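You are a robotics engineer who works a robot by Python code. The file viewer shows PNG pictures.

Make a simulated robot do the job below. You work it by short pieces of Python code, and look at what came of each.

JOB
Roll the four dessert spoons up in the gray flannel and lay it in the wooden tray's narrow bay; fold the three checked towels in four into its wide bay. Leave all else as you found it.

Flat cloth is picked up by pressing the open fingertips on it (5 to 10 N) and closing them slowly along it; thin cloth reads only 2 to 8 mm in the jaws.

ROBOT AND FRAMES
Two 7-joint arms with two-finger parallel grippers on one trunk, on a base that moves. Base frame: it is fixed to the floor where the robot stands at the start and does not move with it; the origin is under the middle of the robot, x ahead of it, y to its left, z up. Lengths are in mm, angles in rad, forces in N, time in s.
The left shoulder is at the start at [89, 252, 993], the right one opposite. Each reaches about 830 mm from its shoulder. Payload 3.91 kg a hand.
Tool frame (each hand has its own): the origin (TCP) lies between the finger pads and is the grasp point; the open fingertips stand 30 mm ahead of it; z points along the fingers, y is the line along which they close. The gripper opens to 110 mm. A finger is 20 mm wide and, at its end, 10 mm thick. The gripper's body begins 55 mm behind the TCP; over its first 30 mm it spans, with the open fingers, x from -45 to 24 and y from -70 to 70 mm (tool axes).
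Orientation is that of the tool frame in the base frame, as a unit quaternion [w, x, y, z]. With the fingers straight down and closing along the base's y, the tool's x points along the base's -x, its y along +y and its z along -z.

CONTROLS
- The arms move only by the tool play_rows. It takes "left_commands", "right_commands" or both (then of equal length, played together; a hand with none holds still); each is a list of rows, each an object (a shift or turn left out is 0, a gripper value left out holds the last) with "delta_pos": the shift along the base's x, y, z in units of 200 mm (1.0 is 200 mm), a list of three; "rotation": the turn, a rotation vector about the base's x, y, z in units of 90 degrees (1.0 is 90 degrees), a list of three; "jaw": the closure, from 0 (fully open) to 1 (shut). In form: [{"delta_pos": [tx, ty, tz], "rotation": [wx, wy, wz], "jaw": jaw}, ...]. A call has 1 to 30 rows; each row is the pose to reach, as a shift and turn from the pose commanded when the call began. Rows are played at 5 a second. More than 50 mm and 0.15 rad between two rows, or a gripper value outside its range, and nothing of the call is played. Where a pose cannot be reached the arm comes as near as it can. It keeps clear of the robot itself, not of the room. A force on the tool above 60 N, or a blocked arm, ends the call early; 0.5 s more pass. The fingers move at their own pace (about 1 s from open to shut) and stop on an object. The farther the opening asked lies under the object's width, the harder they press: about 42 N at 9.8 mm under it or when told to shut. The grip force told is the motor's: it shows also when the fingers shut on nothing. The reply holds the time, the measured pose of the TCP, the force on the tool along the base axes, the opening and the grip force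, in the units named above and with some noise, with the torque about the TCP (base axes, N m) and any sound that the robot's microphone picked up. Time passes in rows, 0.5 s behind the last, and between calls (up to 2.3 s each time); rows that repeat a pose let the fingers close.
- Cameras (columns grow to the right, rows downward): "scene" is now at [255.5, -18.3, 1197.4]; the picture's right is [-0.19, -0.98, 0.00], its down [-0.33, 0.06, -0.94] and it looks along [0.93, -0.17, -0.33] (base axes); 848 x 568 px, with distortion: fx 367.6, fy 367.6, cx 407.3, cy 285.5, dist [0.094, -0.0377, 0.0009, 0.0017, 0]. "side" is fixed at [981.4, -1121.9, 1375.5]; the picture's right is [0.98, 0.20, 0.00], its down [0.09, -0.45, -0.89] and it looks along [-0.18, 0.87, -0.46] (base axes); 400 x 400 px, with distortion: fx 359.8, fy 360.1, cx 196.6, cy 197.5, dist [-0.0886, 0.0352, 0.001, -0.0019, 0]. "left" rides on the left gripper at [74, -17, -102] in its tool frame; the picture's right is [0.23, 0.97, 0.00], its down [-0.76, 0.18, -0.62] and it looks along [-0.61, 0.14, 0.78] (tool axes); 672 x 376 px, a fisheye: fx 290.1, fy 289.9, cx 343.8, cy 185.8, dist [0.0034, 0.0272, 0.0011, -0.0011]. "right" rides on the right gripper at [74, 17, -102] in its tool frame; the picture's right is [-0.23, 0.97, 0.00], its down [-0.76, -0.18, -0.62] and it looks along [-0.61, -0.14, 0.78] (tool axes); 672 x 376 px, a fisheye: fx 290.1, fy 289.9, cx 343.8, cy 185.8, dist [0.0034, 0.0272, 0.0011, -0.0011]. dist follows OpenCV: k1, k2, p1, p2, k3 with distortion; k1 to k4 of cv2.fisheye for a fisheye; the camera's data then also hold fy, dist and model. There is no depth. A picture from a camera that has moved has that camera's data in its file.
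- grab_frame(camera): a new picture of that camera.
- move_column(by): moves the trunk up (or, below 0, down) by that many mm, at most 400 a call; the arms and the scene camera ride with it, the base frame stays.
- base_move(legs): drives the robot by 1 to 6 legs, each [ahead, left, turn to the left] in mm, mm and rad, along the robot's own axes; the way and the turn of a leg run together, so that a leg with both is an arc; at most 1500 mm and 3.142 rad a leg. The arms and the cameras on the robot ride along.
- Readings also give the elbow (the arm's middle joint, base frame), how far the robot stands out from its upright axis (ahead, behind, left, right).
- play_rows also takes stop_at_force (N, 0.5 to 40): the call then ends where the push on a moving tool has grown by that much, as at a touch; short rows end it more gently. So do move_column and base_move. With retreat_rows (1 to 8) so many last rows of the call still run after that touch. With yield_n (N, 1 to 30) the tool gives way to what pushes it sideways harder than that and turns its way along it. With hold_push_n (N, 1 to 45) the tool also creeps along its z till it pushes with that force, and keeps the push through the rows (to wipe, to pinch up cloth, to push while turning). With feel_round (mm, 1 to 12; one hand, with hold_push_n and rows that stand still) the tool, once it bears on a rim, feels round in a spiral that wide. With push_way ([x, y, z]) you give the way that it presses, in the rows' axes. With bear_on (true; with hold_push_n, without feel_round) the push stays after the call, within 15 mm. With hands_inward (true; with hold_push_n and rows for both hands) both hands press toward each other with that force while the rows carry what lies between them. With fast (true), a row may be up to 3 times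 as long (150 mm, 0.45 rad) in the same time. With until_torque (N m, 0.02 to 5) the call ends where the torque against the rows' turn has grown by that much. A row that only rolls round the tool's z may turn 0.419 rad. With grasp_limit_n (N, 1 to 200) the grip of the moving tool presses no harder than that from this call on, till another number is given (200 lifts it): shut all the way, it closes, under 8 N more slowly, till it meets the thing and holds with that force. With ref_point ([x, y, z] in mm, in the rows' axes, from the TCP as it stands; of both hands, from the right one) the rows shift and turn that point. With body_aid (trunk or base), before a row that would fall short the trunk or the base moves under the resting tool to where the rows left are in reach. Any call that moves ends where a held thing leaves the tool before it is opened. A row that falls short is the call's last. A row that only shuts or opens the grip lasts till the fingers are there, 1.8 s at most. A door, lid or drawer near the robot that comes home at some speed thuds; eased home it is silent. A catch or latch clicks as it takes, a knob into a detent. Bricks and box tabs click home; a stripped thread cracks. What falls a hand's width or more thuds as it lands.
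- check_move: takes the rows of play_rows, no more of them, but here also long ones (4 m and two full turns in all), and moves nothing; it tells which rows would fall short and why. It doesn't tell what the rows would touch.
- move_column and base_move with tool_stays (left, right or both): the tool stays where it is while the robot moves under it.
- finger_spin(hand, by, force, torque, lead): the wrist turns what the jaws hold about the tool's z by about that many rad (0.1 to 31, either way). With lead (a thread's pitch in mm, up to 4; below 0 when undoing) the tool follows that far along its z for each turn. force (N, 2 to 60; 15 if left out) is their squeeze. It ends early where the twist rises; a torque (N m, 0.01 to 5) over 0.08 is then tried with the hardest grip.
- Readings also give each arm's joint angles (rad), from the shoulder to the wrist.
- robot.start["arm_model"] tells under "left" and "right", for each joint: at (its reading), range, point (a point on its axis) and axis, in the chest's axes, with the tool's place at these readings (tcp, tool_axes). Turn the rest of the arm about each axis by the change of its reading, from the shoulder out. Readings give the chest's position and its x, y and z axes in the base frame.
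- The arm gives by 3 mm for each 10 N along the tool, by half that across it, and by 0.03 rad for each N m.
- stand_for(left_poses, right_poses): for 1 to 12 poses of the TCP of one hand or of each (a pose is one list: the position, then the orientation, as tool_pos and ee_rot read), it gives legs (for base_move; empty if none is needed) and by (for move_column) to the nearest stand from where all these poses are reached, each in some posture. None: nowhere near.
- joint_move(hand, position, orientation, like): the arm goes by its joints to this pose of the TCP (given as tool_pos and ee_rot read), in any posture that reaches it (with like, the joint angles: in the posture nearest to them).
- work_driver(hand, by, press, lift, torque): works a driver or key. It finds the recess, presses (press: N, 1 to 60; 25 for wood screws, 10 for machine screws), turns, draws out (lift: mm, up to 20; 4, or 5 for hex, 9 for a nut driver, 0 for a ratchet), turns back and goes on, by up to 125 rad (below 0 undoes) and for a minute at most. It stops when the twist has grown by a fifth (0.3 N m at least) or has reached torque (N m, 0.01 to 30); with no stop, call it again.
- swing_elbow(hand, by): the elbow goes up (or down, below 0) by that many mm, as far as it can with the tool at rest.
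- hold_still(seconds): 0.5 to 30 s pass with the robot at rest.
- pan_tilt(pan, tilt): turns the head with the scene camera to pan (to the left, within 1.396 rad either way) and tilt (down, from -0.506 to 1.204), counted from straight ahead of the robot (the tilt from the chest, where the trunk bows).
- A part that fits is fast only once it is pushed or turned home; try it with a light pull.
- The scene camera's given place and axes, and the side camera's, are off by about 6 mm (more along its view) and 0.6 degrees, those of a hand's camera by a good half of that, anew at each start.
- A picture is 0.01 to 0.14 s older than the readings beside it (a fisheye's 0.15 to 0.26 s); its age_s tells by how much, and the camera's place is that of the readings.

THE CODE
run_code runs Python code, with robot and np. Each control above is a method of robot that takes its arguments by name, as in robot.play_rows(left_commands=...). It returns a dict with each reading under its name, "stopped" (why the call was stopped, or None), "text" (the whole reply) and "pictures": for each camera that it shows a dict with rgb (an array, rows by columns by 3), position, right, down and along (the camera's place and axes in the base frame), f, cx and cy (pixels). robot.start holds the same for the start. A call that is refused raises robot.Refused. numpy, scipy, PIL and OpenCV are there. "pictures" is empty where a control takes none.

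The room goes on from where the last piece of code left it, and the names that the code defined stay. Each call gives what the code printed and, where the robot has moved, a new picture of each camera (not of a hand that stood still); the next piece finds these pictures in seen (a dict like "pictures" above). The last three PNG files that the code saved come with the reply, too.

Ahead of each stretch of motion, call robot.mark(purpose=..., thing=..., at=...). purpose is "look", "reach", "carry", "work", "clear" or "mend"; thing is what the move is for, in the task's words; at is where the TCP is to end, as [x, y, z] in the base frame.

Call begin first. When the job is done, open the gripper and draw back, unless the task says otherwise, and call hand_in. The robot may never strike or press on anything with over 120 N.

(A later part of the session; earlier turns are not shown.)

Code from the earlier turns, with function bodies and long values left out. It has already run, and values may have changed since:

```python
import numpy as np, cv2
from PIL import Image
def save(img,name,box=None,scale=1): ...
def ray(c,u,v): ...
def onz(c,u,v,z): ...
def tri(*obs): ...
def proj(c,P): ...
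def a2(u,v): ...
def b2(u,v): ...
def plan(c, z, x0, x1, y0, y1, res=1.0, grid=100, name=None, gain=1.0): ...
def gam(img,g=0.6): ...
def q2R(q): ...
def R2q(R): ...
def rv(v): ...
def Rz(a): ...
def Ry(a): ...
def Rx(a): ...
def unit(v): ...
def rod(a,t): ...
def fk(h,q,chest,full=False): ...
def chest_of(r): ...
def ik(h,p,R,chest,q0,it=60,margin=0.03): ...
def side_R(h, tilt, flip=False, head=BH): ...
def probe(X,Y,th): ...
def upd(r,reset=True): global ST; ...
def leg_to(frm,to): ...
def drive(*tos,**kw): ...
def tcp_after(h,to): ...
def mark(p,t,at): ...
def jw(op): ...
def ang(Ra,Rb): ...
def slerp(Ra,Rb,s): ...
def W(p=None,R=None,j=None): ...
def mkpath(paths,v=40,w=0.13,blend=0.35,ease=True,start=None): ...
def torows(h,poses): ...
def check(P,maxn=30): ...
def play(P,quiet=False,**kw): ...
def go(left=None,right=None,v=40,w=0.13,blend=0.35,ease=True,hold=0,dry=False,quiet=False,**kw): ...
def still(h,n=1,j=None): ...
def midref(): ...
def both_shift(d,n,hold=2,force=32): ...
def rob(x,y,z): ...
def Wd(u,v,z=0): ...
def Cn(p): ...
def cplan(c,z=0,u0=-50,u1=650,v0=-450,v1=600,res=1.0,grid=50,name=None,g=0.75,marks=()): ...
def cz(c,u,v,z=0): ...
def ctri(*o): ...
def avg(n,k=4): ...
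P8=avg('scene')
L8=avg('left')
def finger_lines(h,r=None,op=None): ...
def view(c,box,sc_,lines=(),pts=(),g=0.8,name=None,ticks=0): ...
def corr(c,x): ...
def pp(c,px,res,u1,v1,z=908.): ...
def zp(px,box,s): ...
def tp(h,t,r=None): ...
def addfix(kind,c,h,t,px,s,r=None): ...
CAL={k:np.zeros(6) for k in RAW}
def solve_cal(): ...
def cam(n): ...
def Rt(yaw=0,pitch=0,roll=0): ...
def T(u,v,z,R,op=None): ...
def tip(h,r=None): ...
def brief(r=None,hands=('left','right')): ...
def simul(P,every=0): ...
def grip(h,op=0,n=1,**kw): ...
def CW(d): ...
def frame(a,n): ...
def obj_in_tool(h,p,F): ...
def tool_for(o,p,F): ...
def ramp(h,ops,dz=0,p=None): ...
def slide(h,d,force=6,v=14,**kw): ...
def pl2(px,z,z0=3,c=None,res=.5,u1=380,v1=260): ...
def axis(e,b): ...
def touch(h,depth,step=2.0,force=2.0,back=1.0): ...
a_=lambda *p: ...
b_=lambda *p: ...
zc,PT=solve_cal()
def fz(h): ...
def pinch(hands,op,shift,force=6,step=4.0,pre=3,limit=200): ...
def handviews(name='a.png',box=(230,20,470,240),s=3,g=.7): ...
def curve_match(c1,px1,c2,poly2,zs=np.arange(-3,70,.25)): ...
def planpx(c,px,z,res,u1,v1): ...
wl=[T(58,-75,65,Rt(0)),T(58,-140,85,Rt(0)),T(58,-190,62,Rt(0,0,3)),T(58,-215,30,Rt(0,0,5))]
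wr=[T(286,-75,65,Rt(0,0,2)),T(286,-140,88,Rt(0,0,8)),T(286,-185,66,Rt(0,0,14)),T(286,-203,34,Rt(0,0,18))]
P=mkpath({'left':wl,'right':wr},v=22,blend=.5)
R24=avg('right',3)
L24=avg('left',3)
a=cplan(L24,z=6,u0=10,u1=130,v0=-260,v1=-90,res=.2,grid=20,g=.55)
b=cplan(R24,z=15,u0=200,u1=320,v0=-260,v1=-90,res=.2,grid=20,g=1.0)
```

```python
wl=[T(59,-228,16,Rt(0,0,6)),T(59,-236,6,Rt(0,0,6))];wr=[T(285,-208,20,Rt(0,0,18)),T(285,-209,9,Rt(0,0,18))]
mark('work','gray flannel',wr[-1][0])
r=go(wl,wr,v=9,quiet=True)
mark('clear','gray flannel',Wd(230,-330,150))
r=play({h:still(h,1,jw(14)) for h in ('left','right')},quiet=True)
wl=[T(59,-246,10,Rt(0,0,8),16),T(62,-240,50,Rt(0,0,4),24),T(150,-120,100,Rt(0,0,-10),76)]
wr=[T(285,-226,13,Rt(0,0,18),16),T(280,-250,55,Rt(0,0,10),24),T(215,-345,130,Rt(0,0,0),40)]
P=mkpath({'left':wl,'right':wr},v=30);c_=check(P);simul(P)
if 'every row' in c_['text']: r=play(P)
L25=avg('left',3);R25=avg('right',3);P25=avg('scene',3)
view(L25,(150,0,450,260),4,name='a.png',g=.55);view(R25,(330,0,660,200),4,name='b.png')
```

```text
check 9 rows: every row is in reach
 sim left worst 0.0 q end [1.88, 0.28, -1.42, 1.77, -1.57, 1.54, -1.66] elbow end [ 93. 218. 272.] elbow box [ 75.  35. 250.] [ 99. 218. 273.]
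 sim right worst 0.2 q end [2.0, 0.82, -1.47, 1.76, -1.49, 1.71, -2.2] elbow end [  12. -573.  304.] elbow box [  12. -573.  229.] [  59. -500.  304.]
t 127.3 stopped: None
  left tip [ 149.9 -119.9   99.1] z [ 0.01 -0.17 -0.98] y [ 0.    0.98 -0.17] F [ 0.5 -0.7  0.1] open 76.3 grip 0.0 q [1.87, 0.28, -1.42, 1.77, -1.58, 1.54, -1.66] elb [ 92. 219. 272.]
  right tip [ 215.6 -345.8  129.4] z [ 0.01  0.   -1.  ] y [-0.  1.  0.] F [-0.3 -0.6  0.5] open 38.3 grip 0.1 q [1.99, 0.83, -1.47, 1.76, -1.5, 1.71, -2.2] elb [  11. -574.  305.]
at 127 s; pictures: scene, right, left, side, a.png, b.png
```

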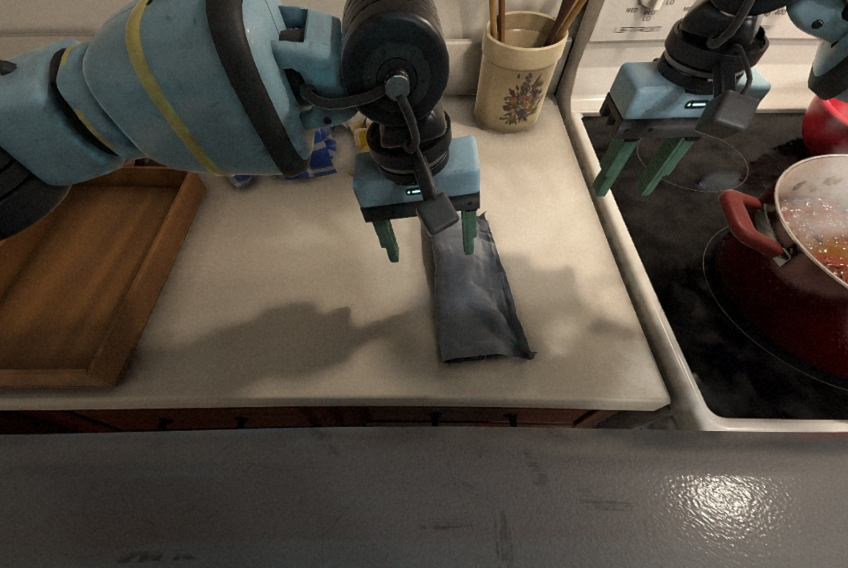

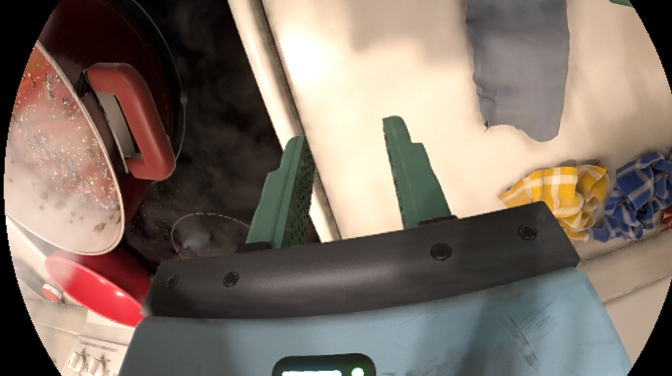

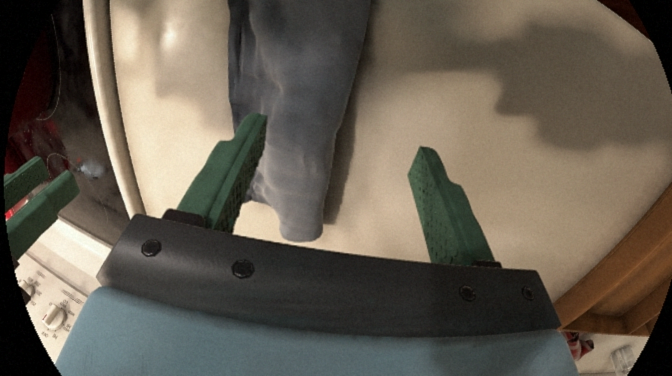

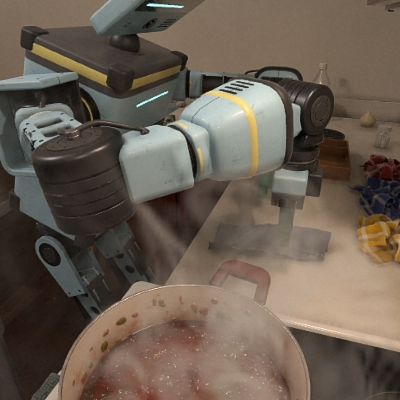

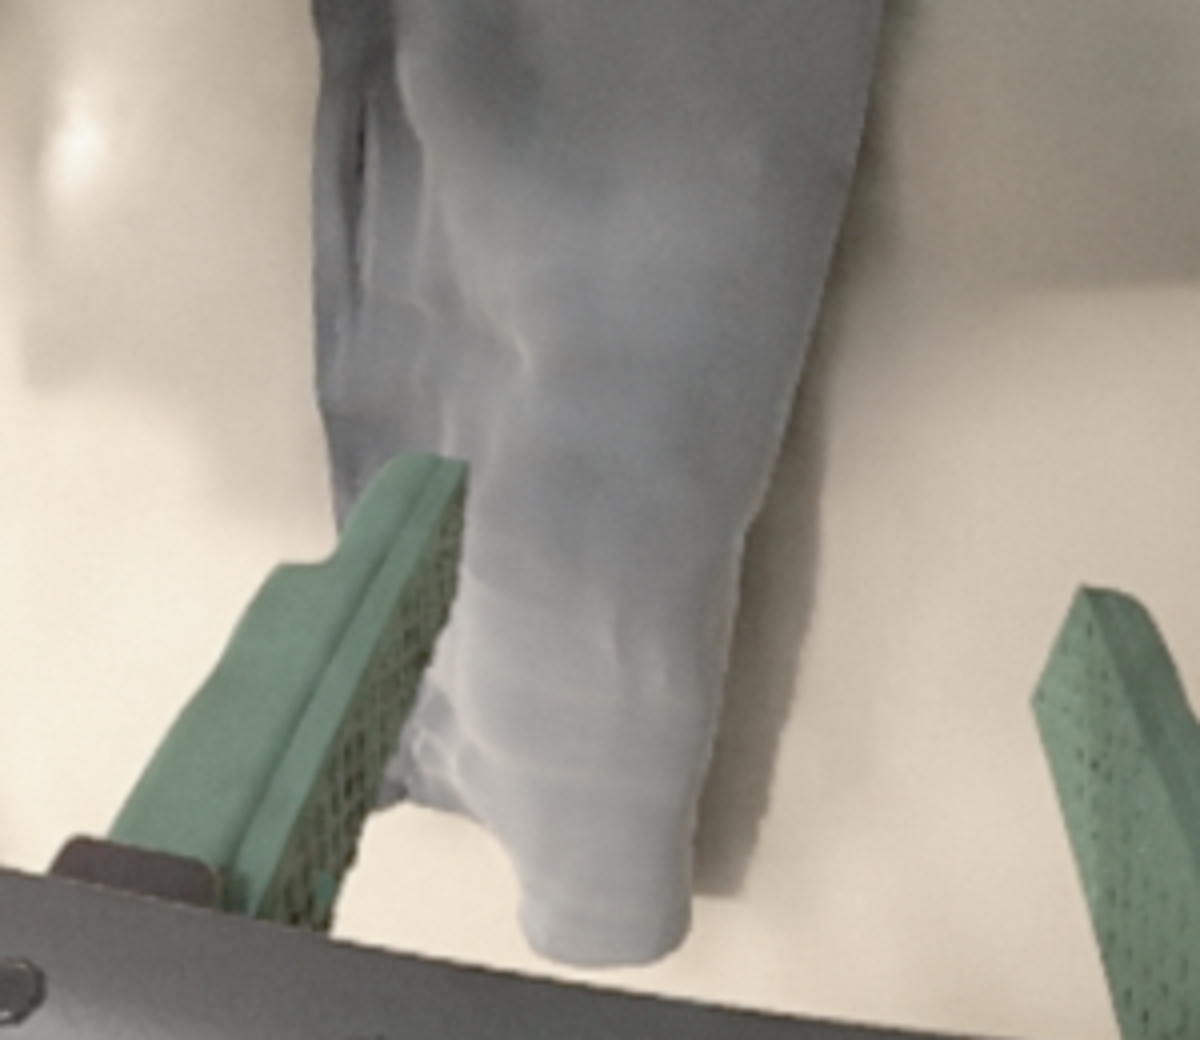

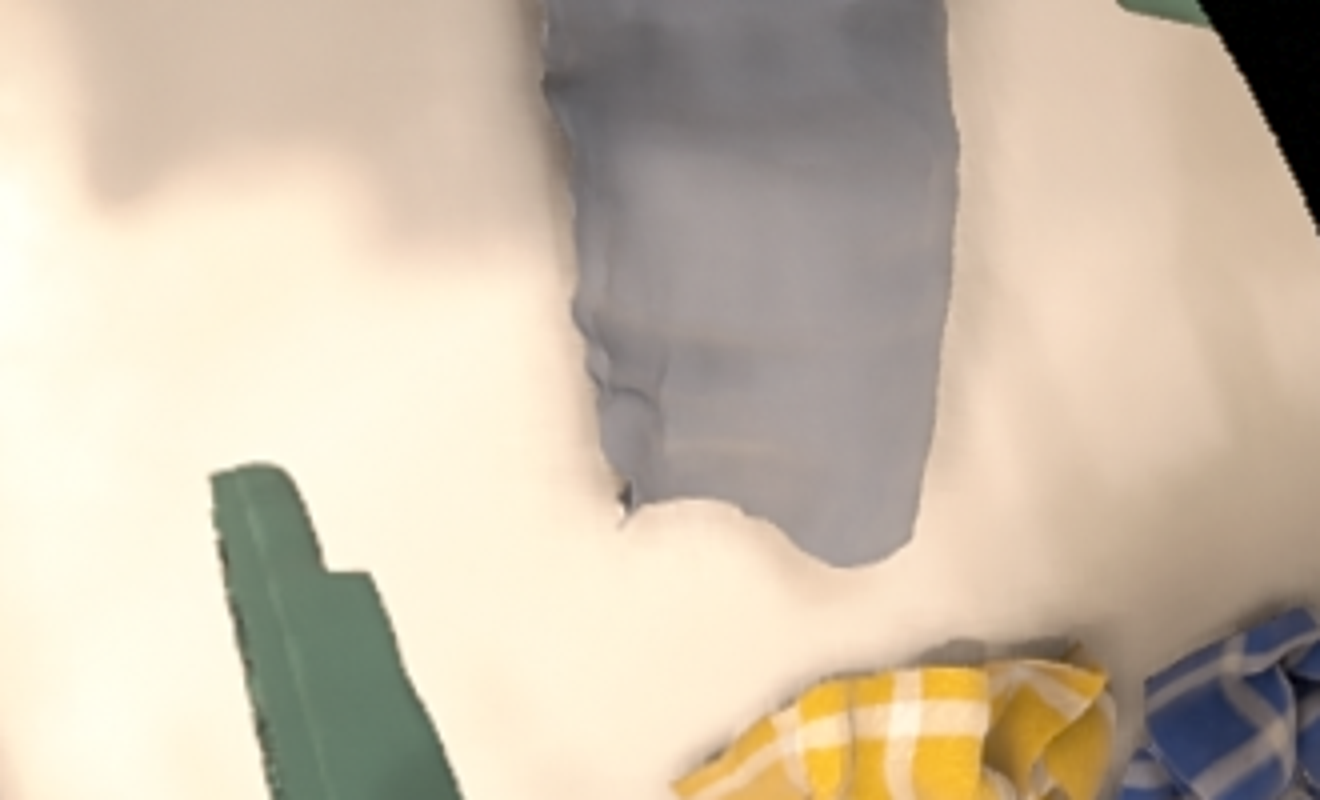

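```python
a=cplan(L25,z=12,u0=20,u1=330,v0=-260,v1=-100,res=.33,grid=20,g=.55);b=cplan(P25,z=12,u0=20,u1=330,v0=-260,v1=-100,res=.33,grid=20,g=.55);c=cplan(R25,z=12,u0=20,u1=330,v0=-260,v1=-100,res=.33,grid=20,g=.9)
Image.fromarray(np.hstack([a,b,c])).save('a.png')
L8c=corr(L8,CAL['left']);P8c=corr(P8,CAL['scene'])
a=cplan(L8c,z=41,u0=0,u1=400,v0=220,v1=600,res=.55,grid=20);b=cplan(P8c,z=41,u0=0,u1=400,v0=220,v1=600,res=.55,grid=20)
Image.fromarray(np.hstack([a,b])).save('b.png')
for n in ('tfr','tfl','div','tfrb'): print(n,Cn(PT[n]).round(1))
```

```text
tfr [365.5 246.1  40.2]
tfl [366.7 545.5  40.1]
div [360.1 448.2  42.9]
tfrb [363.1 245.2   0. ]
at 127 s; pictures: a.png, b.png
```

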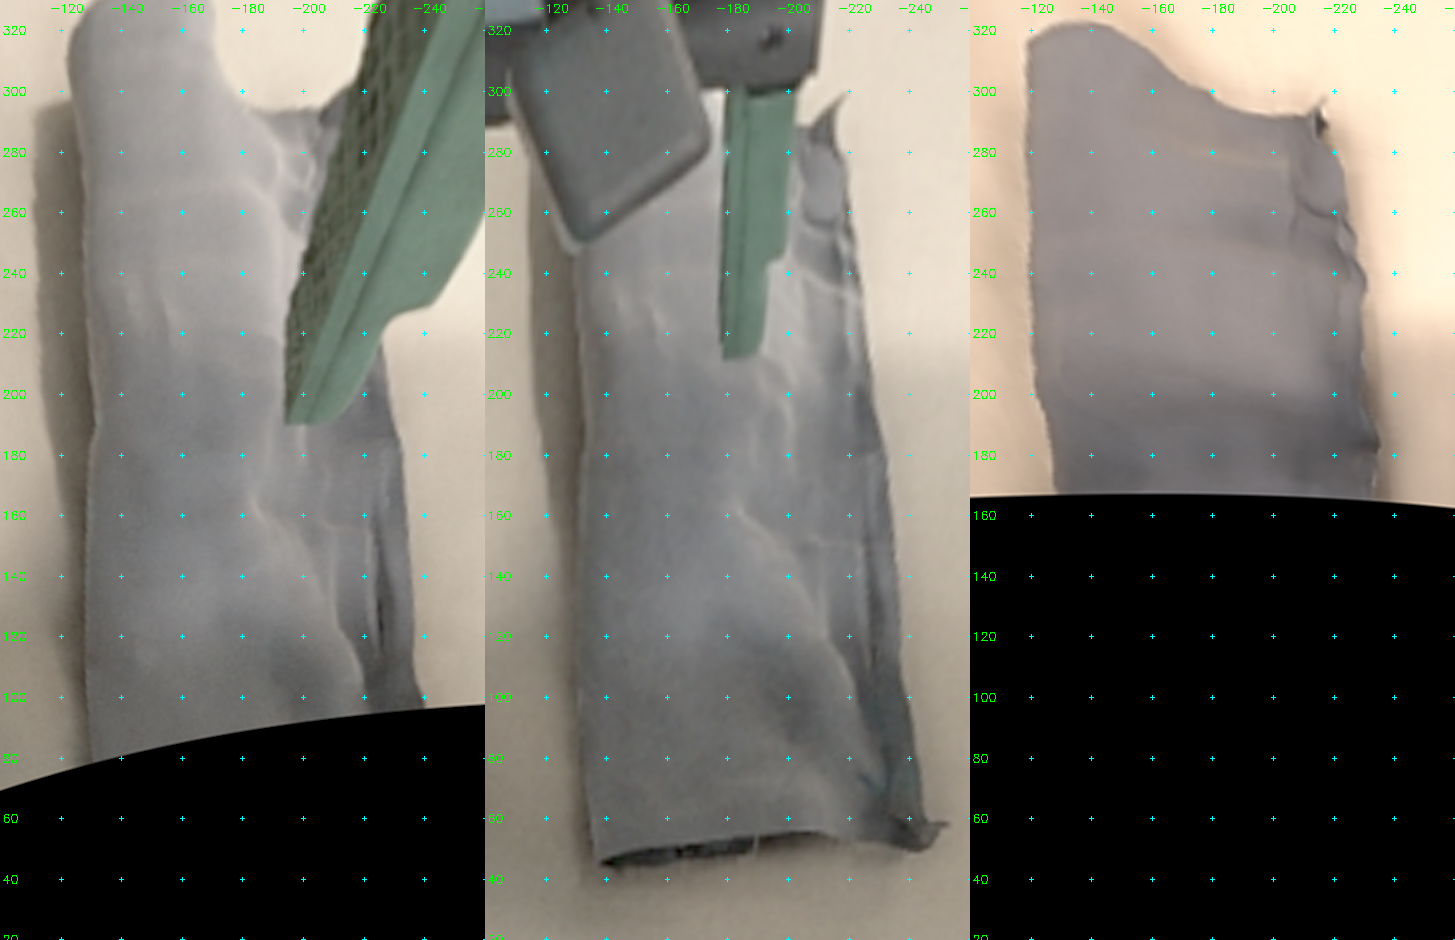

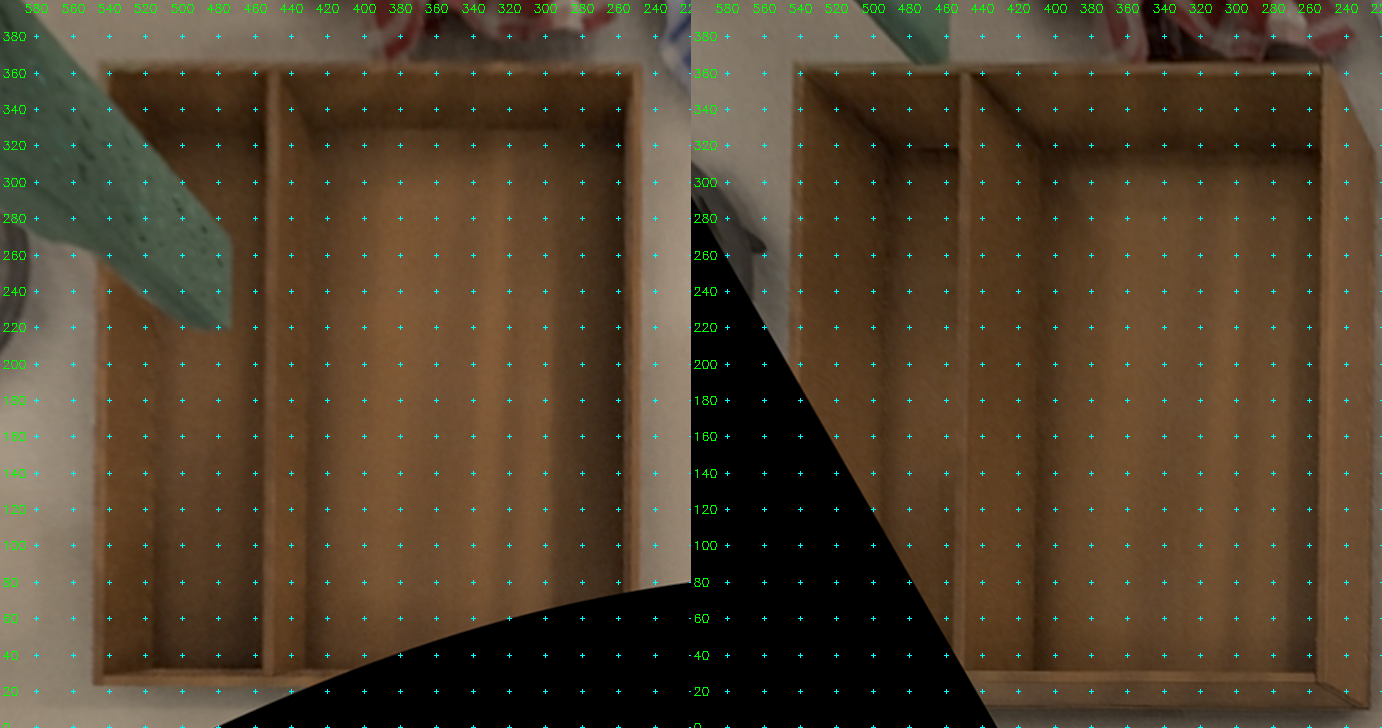

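```python
mark('reach','flannel roll with the spoons',Wd(183,-159,34))
r=go(left=[T(183,-159,55,Rt(0),80),T(183,-159,4.5,Rt(0),80)],v=22)
r=play({'left':ramp('left',[72,64,56,49,43,37,32,27,22,17,12,8,8])},grasp_limit_n=15)
L26=avg('left',3);R26=avg('right',3);P26=avg('scene',3)
view(L26,(180,0,520,260),3.5,name='a.png',g=.55);view(R26,(400,0,660,200),4,name='b.png');view(P26,(390,170,570,380),5,name='c.png',g=.6)
```

```text
t 129.1 stopped: None
  left tip [ 182.8 -159.8    3.6] z [ 0.01  0.   -1.  ] y [0. 1. 0.] F [ 0.4 -0.6  0. ] open 79.4 grip 0.0 q [1.79, 0.03, -1.59, 1.41, -1.7, 1.53, -1.76] elb [ 95. 135. 242.]
t 139.2 stopped: None
  left tip [ 183.  -159.3    4.3] z [ 0.01  0.   -1.  ] y [0. 1. 0.] F [ 0.7 -0.8  2.7] open 9.4 grip 16.0 q [1.8, 0.04, -1.59, 1.42, -1.7, 1.53, -1.76] elb [ 95. 137. 242.]
at 139 s; pictures: scene, left, side, a.png, b.png, c.png
```

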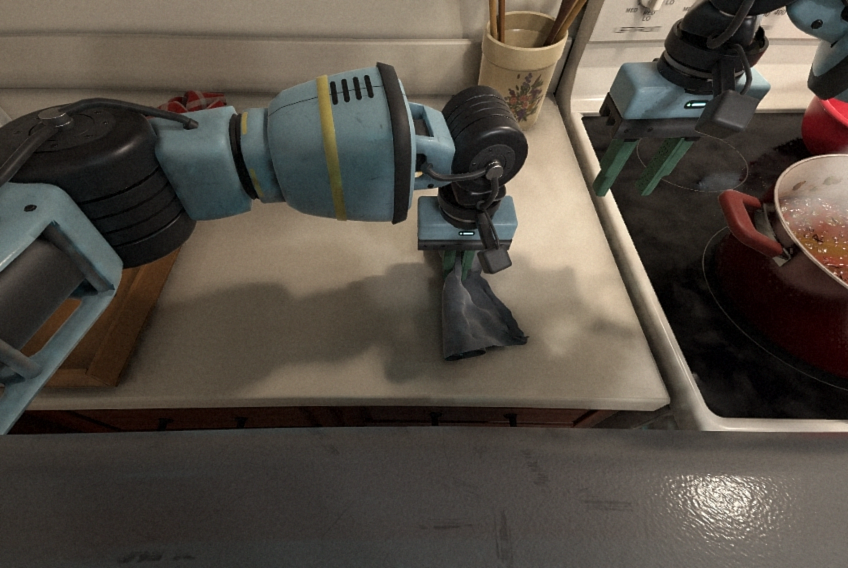

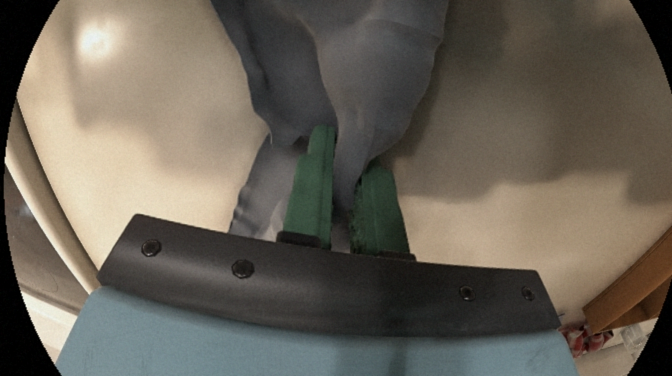

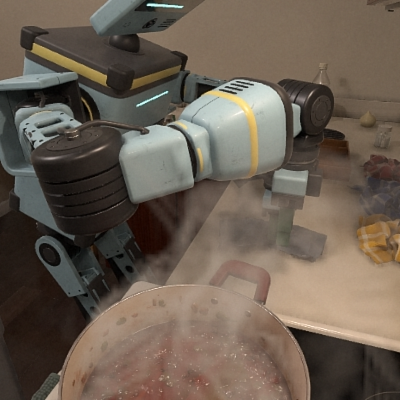

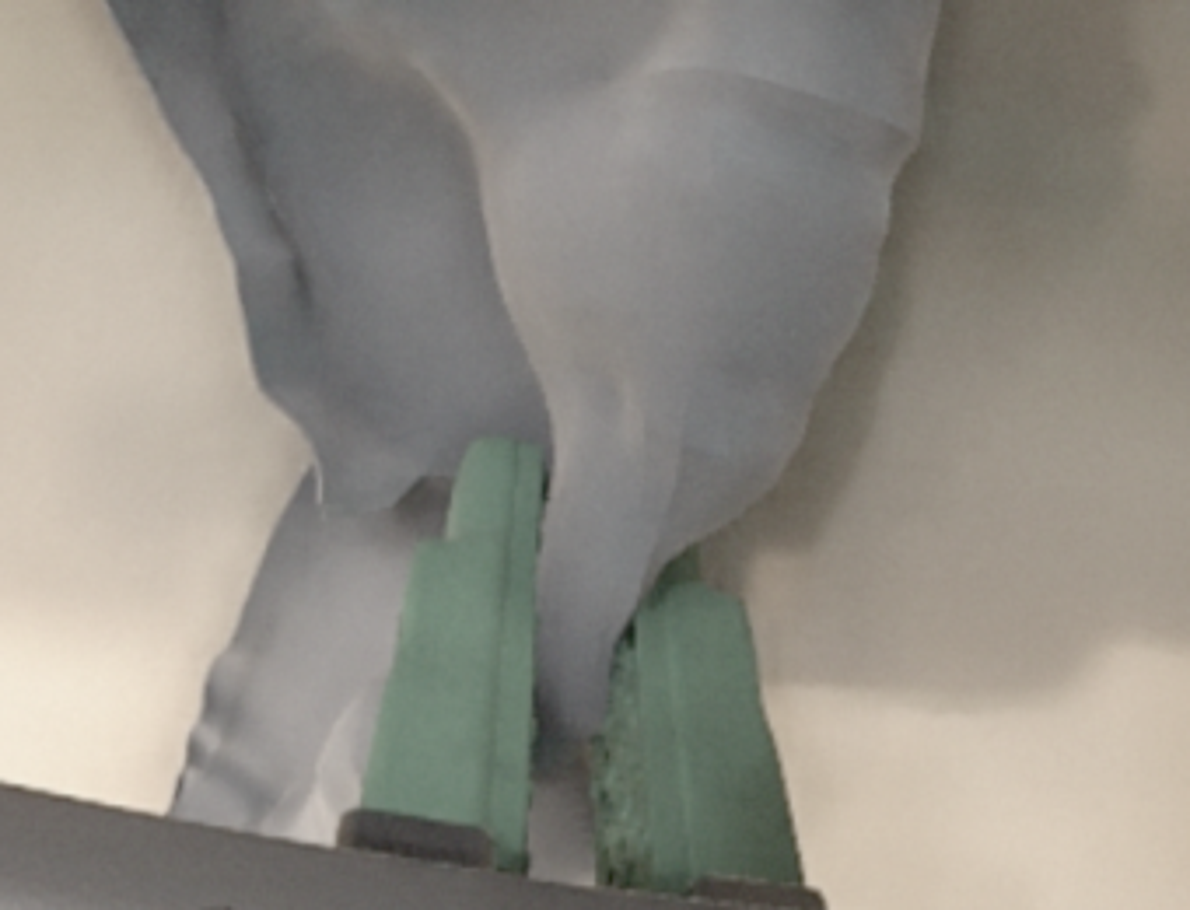

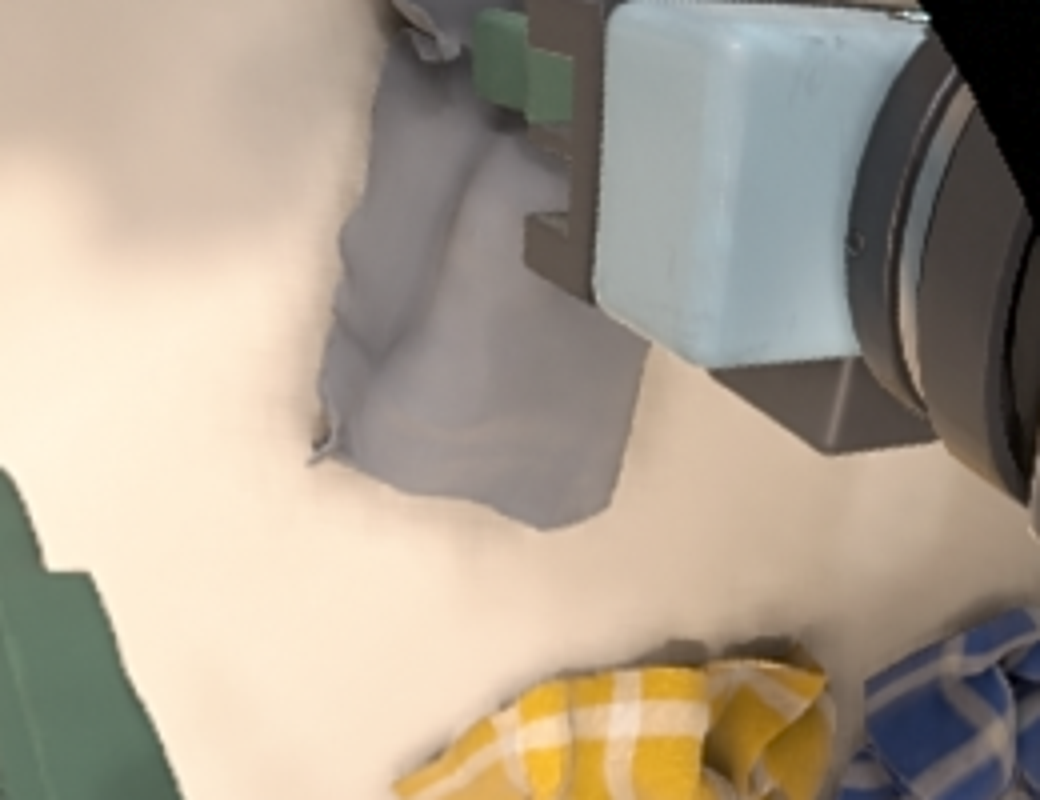

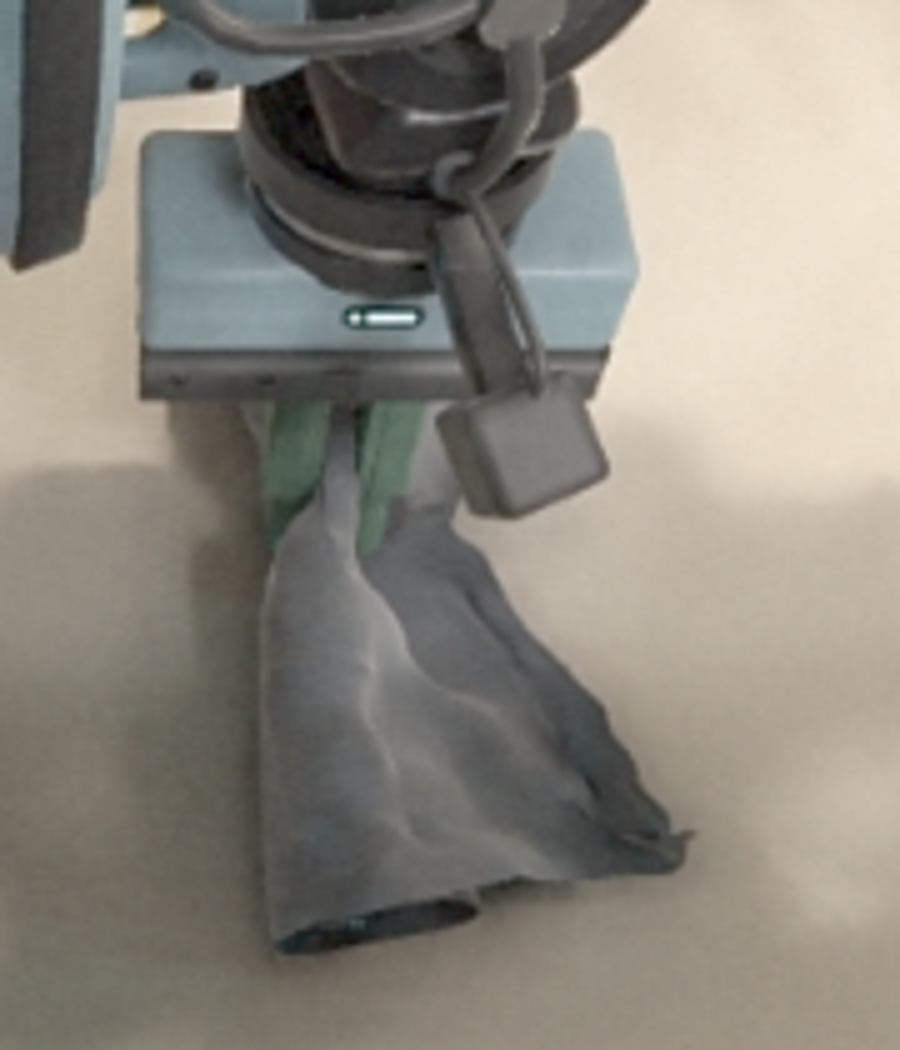

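```python
mark('carry','flannel roll with the spoons',Wd(183,-100,125))
r=go(left=[T(183,-157,50,Rt(0),4),T(183,-100,95,Rt(0),4)],v=20,hold=1,grasp_limit_n=20)
L27=avg('left',3);R27=avg('right',3);P27=avg('scene',3)
view(avg('side',4),(200,160,350,260),8,name='a.png');view(R27,(400,0,672,200),4,name='b.png');view(P27,(330,130,530,380),4,name='c.png',g=.6)
```

```text
t 141.2 stopped: None
  left tip [ 182.9 -100.3   94.5] z [ 0.01  0.   -1.  ] y [0. 1. 0.] F [ 0.2 -0.5 -2.2] open 8.8 grip 27.7 q [1.92, 0.21, -1.48, 1.6, -1.57, 1.66, -1.76] elb [ 96. 195. 288.]
at 142 s; pictures: scene, left, side, a.png, b.png, c.png
```

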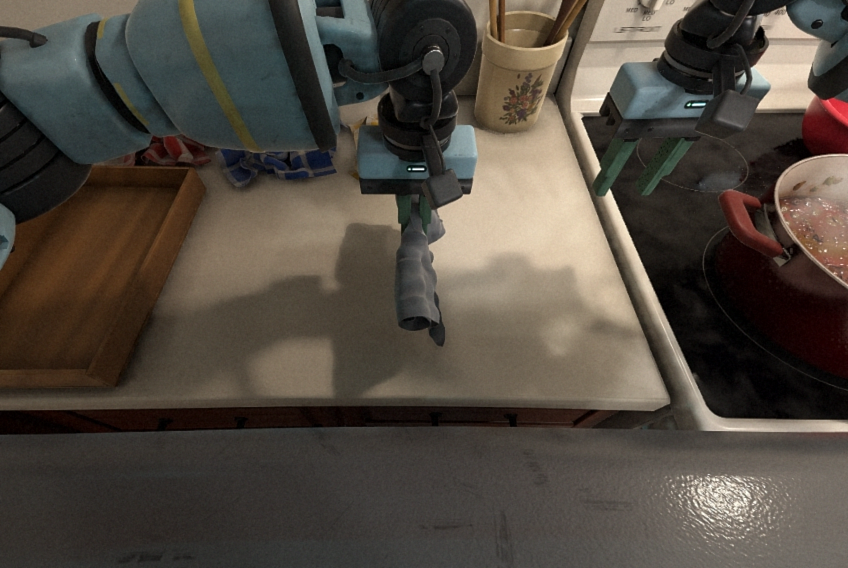

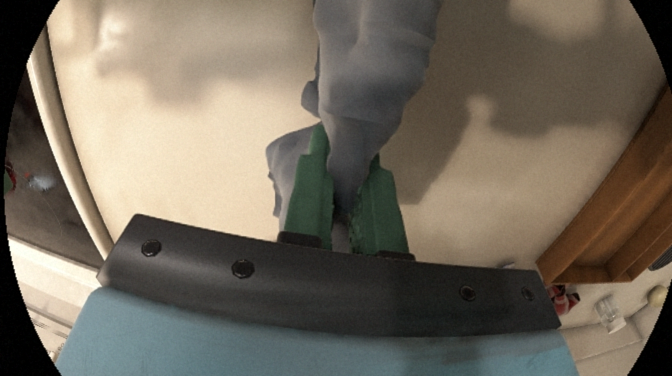

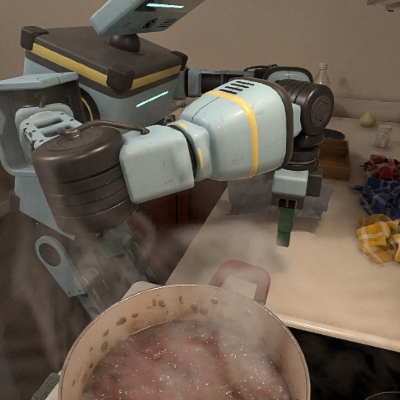

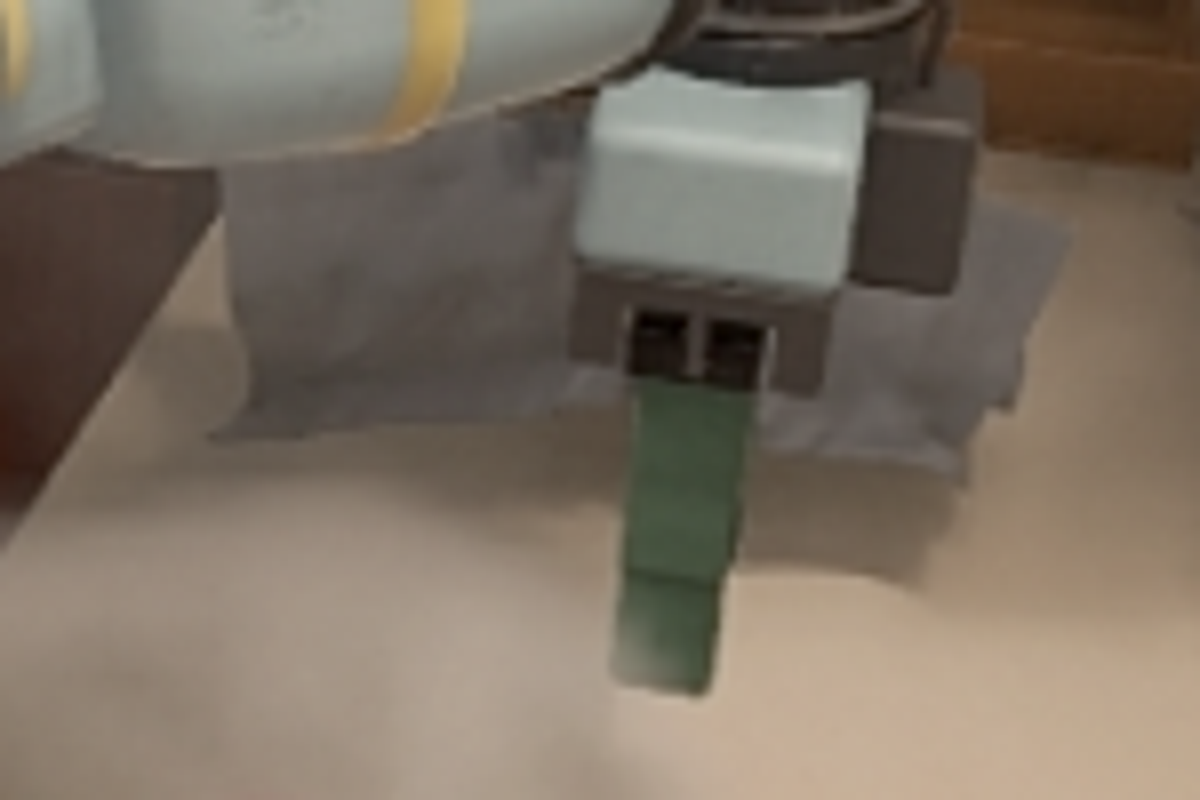

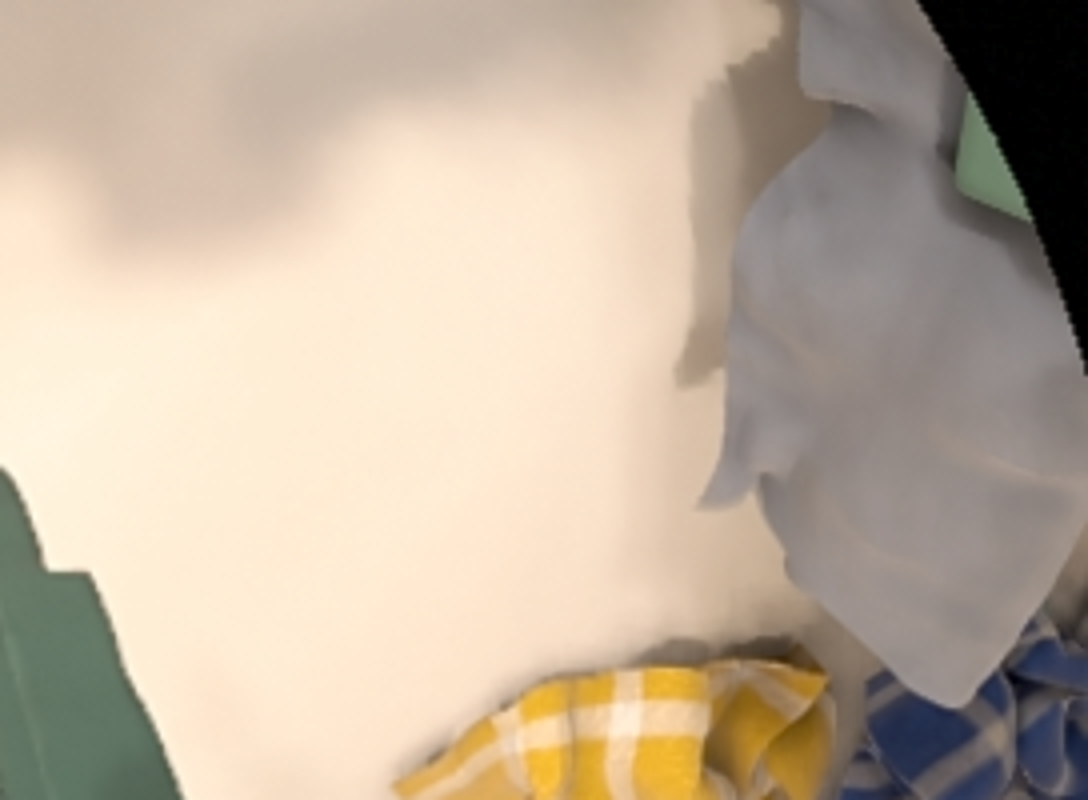

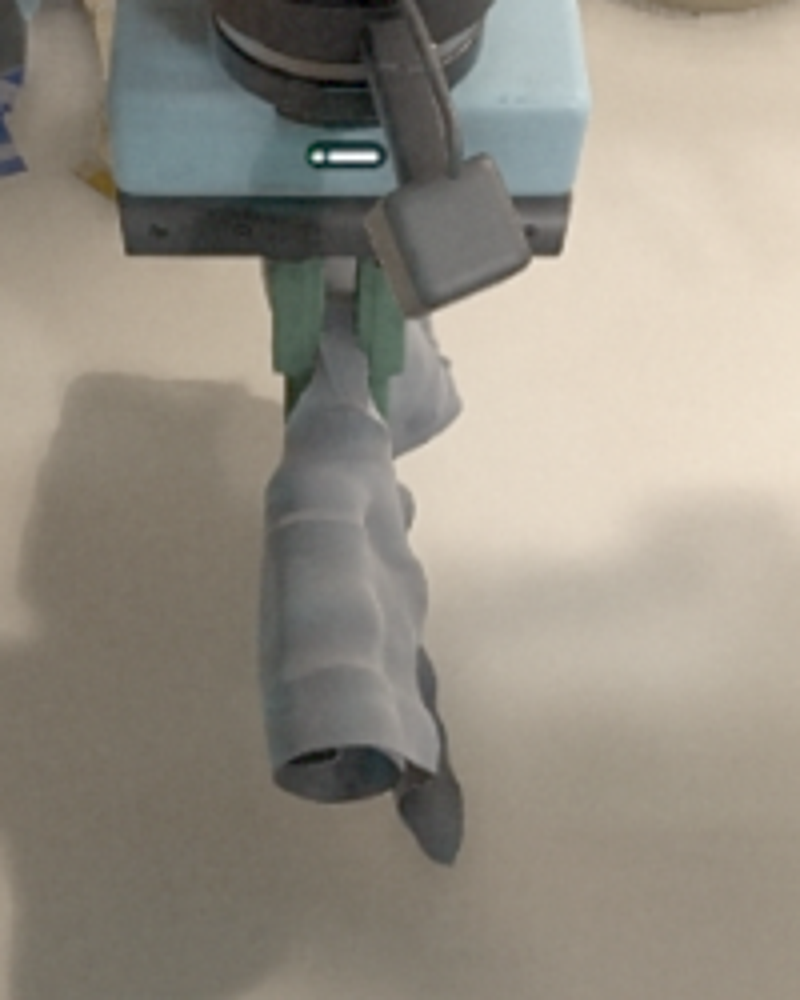

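```python
sd6=avg('side',3)
print('tip',tip('left'))
print('near corner',ctri((sd6,*zp((210,437),(200,160),8)),(P27,*zp((450,863),(330,130),4))))
print('far corner',ctri((sd6,*zp((965,487),(200,160),8)),(R27,*zp((698,507),(400,0),4))))
print('far top',ctri((sd6,*zp((1073,235),(200,160),8)),(R27,*zp((960,708),(400,0),4))))
print('mid flare',ctri((P27,*zp((460,410),(330,130),4)),(R27,*zp((738,245),(400,0),4)),(L27,267,150)))
print('tube near end',[cz(P27,*zp(p,(330,130),4),100) for p in ((272,780),(400,780),(335,800))])
wl=[T(190,100,118,Rt(0)),T(203,440,122,Rt(0)),T(203,545,112,Rt(0)),T(203,548,72,Rt(0))]
P=mkpath({'left':wl},v=40);c_=check(P);simul(P)
```

```text
tip [ 182.9 -100.3   94.5]
near corner (array([  61.6, -135.2,   27.2]), [1.9, 1.9])
far corner (array([ 281.5, -132.2,   51.1]), [0.5, 0.5])
far top (array([300.6, -92.3, 116.2]), [2.2, 2.2])
mid flare (array([ 212.2, -143.8,   62.2]), [1.3, 0.8, 2.1])
tube near end [array([ 50.7, -83.5, 100. ]), array([  50.7, -116.8,  100. ]), array([ 45. , -99.9, 100. ])]
check 19 rows: left hand would fall short: row 16, 17, 18, 19 (row 16: joint 7 at its end (1 is at the shoulder); short by 37.0 mm and 0.0 rad; another posture of the arm reaches the last pose; with body_aid the robot looks for a place from which the rows are in reach)
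 sim left worst 75.9 q end [2.24, 1.31, -1.97, 1.36, -1.57, 1.46, -2.97] elbow end [-125.  469.  308.] elbow box [-126.  213.  288.] [ 94. 469. 311.]
at 142 s; pictures: scene, side
```

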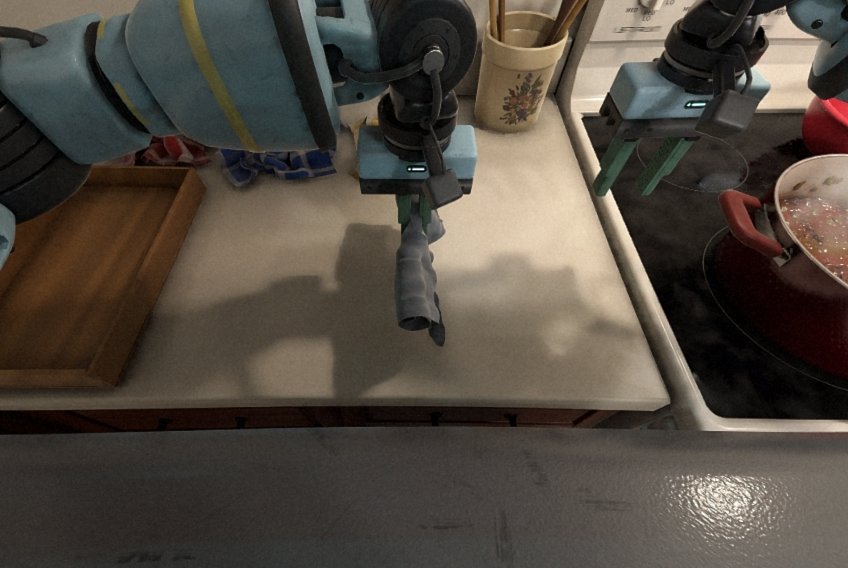

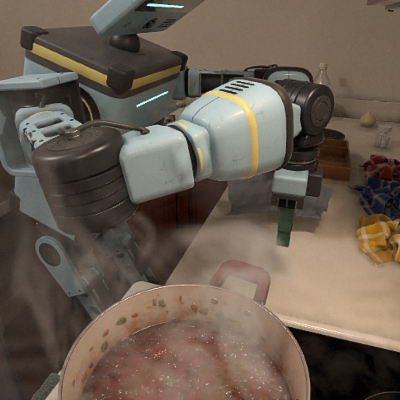

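```python
wl=[T(183,-20,120,Rt(30)),T(185,130,122,Rt(90)),T(187,290,120,Rt(150)),T(187,385,104,Rt(180)),T(187,435,68,Rt(180)),T(187,470,54,Rt(180))]
P=mkpath({'left':wl},v=32,w=.14);c_=check(P);simul(P)
mark('carry','flannel roll with the spoons',Wd(187,470,84))
if 'every row' in c_['text']: r=play(P)
L28=avg('left',3);P28=avg('scene',3)
view(L28,(150,0,550,260),3,name='a.png',g=.55);view(P28,(0,130,220,400),4,name='b.png',g=.6);view(avg('side',4),(230,90,380,200),8,name='c.png')
```

```text
check 27 rows: every row is in reach
 sim left worst 0.1 q end [1.85, 1.31, -1.51, 1.41, -1.59, 1.56, 0.09] elbow end [-122.  469.  278.] elbow box [-122.  205.  278.] [ 95. 469. 298.]
t 147.7 stopped: None
  left tip [186.2 469.5  52.7] z [-0.01 -0.   -1.  ] y [-0.01 -1.    0.  ] F [ 0.2 -0.6 -2. ] open 8.3 grip 25.0 q [1.82, 1.31, -1.48, 1.4, -1.59, 1.57, 0.08] elb [-121.  468.  276.]
at 148 s; pictures: scene, left, side, a.png, b.png, c.png
```

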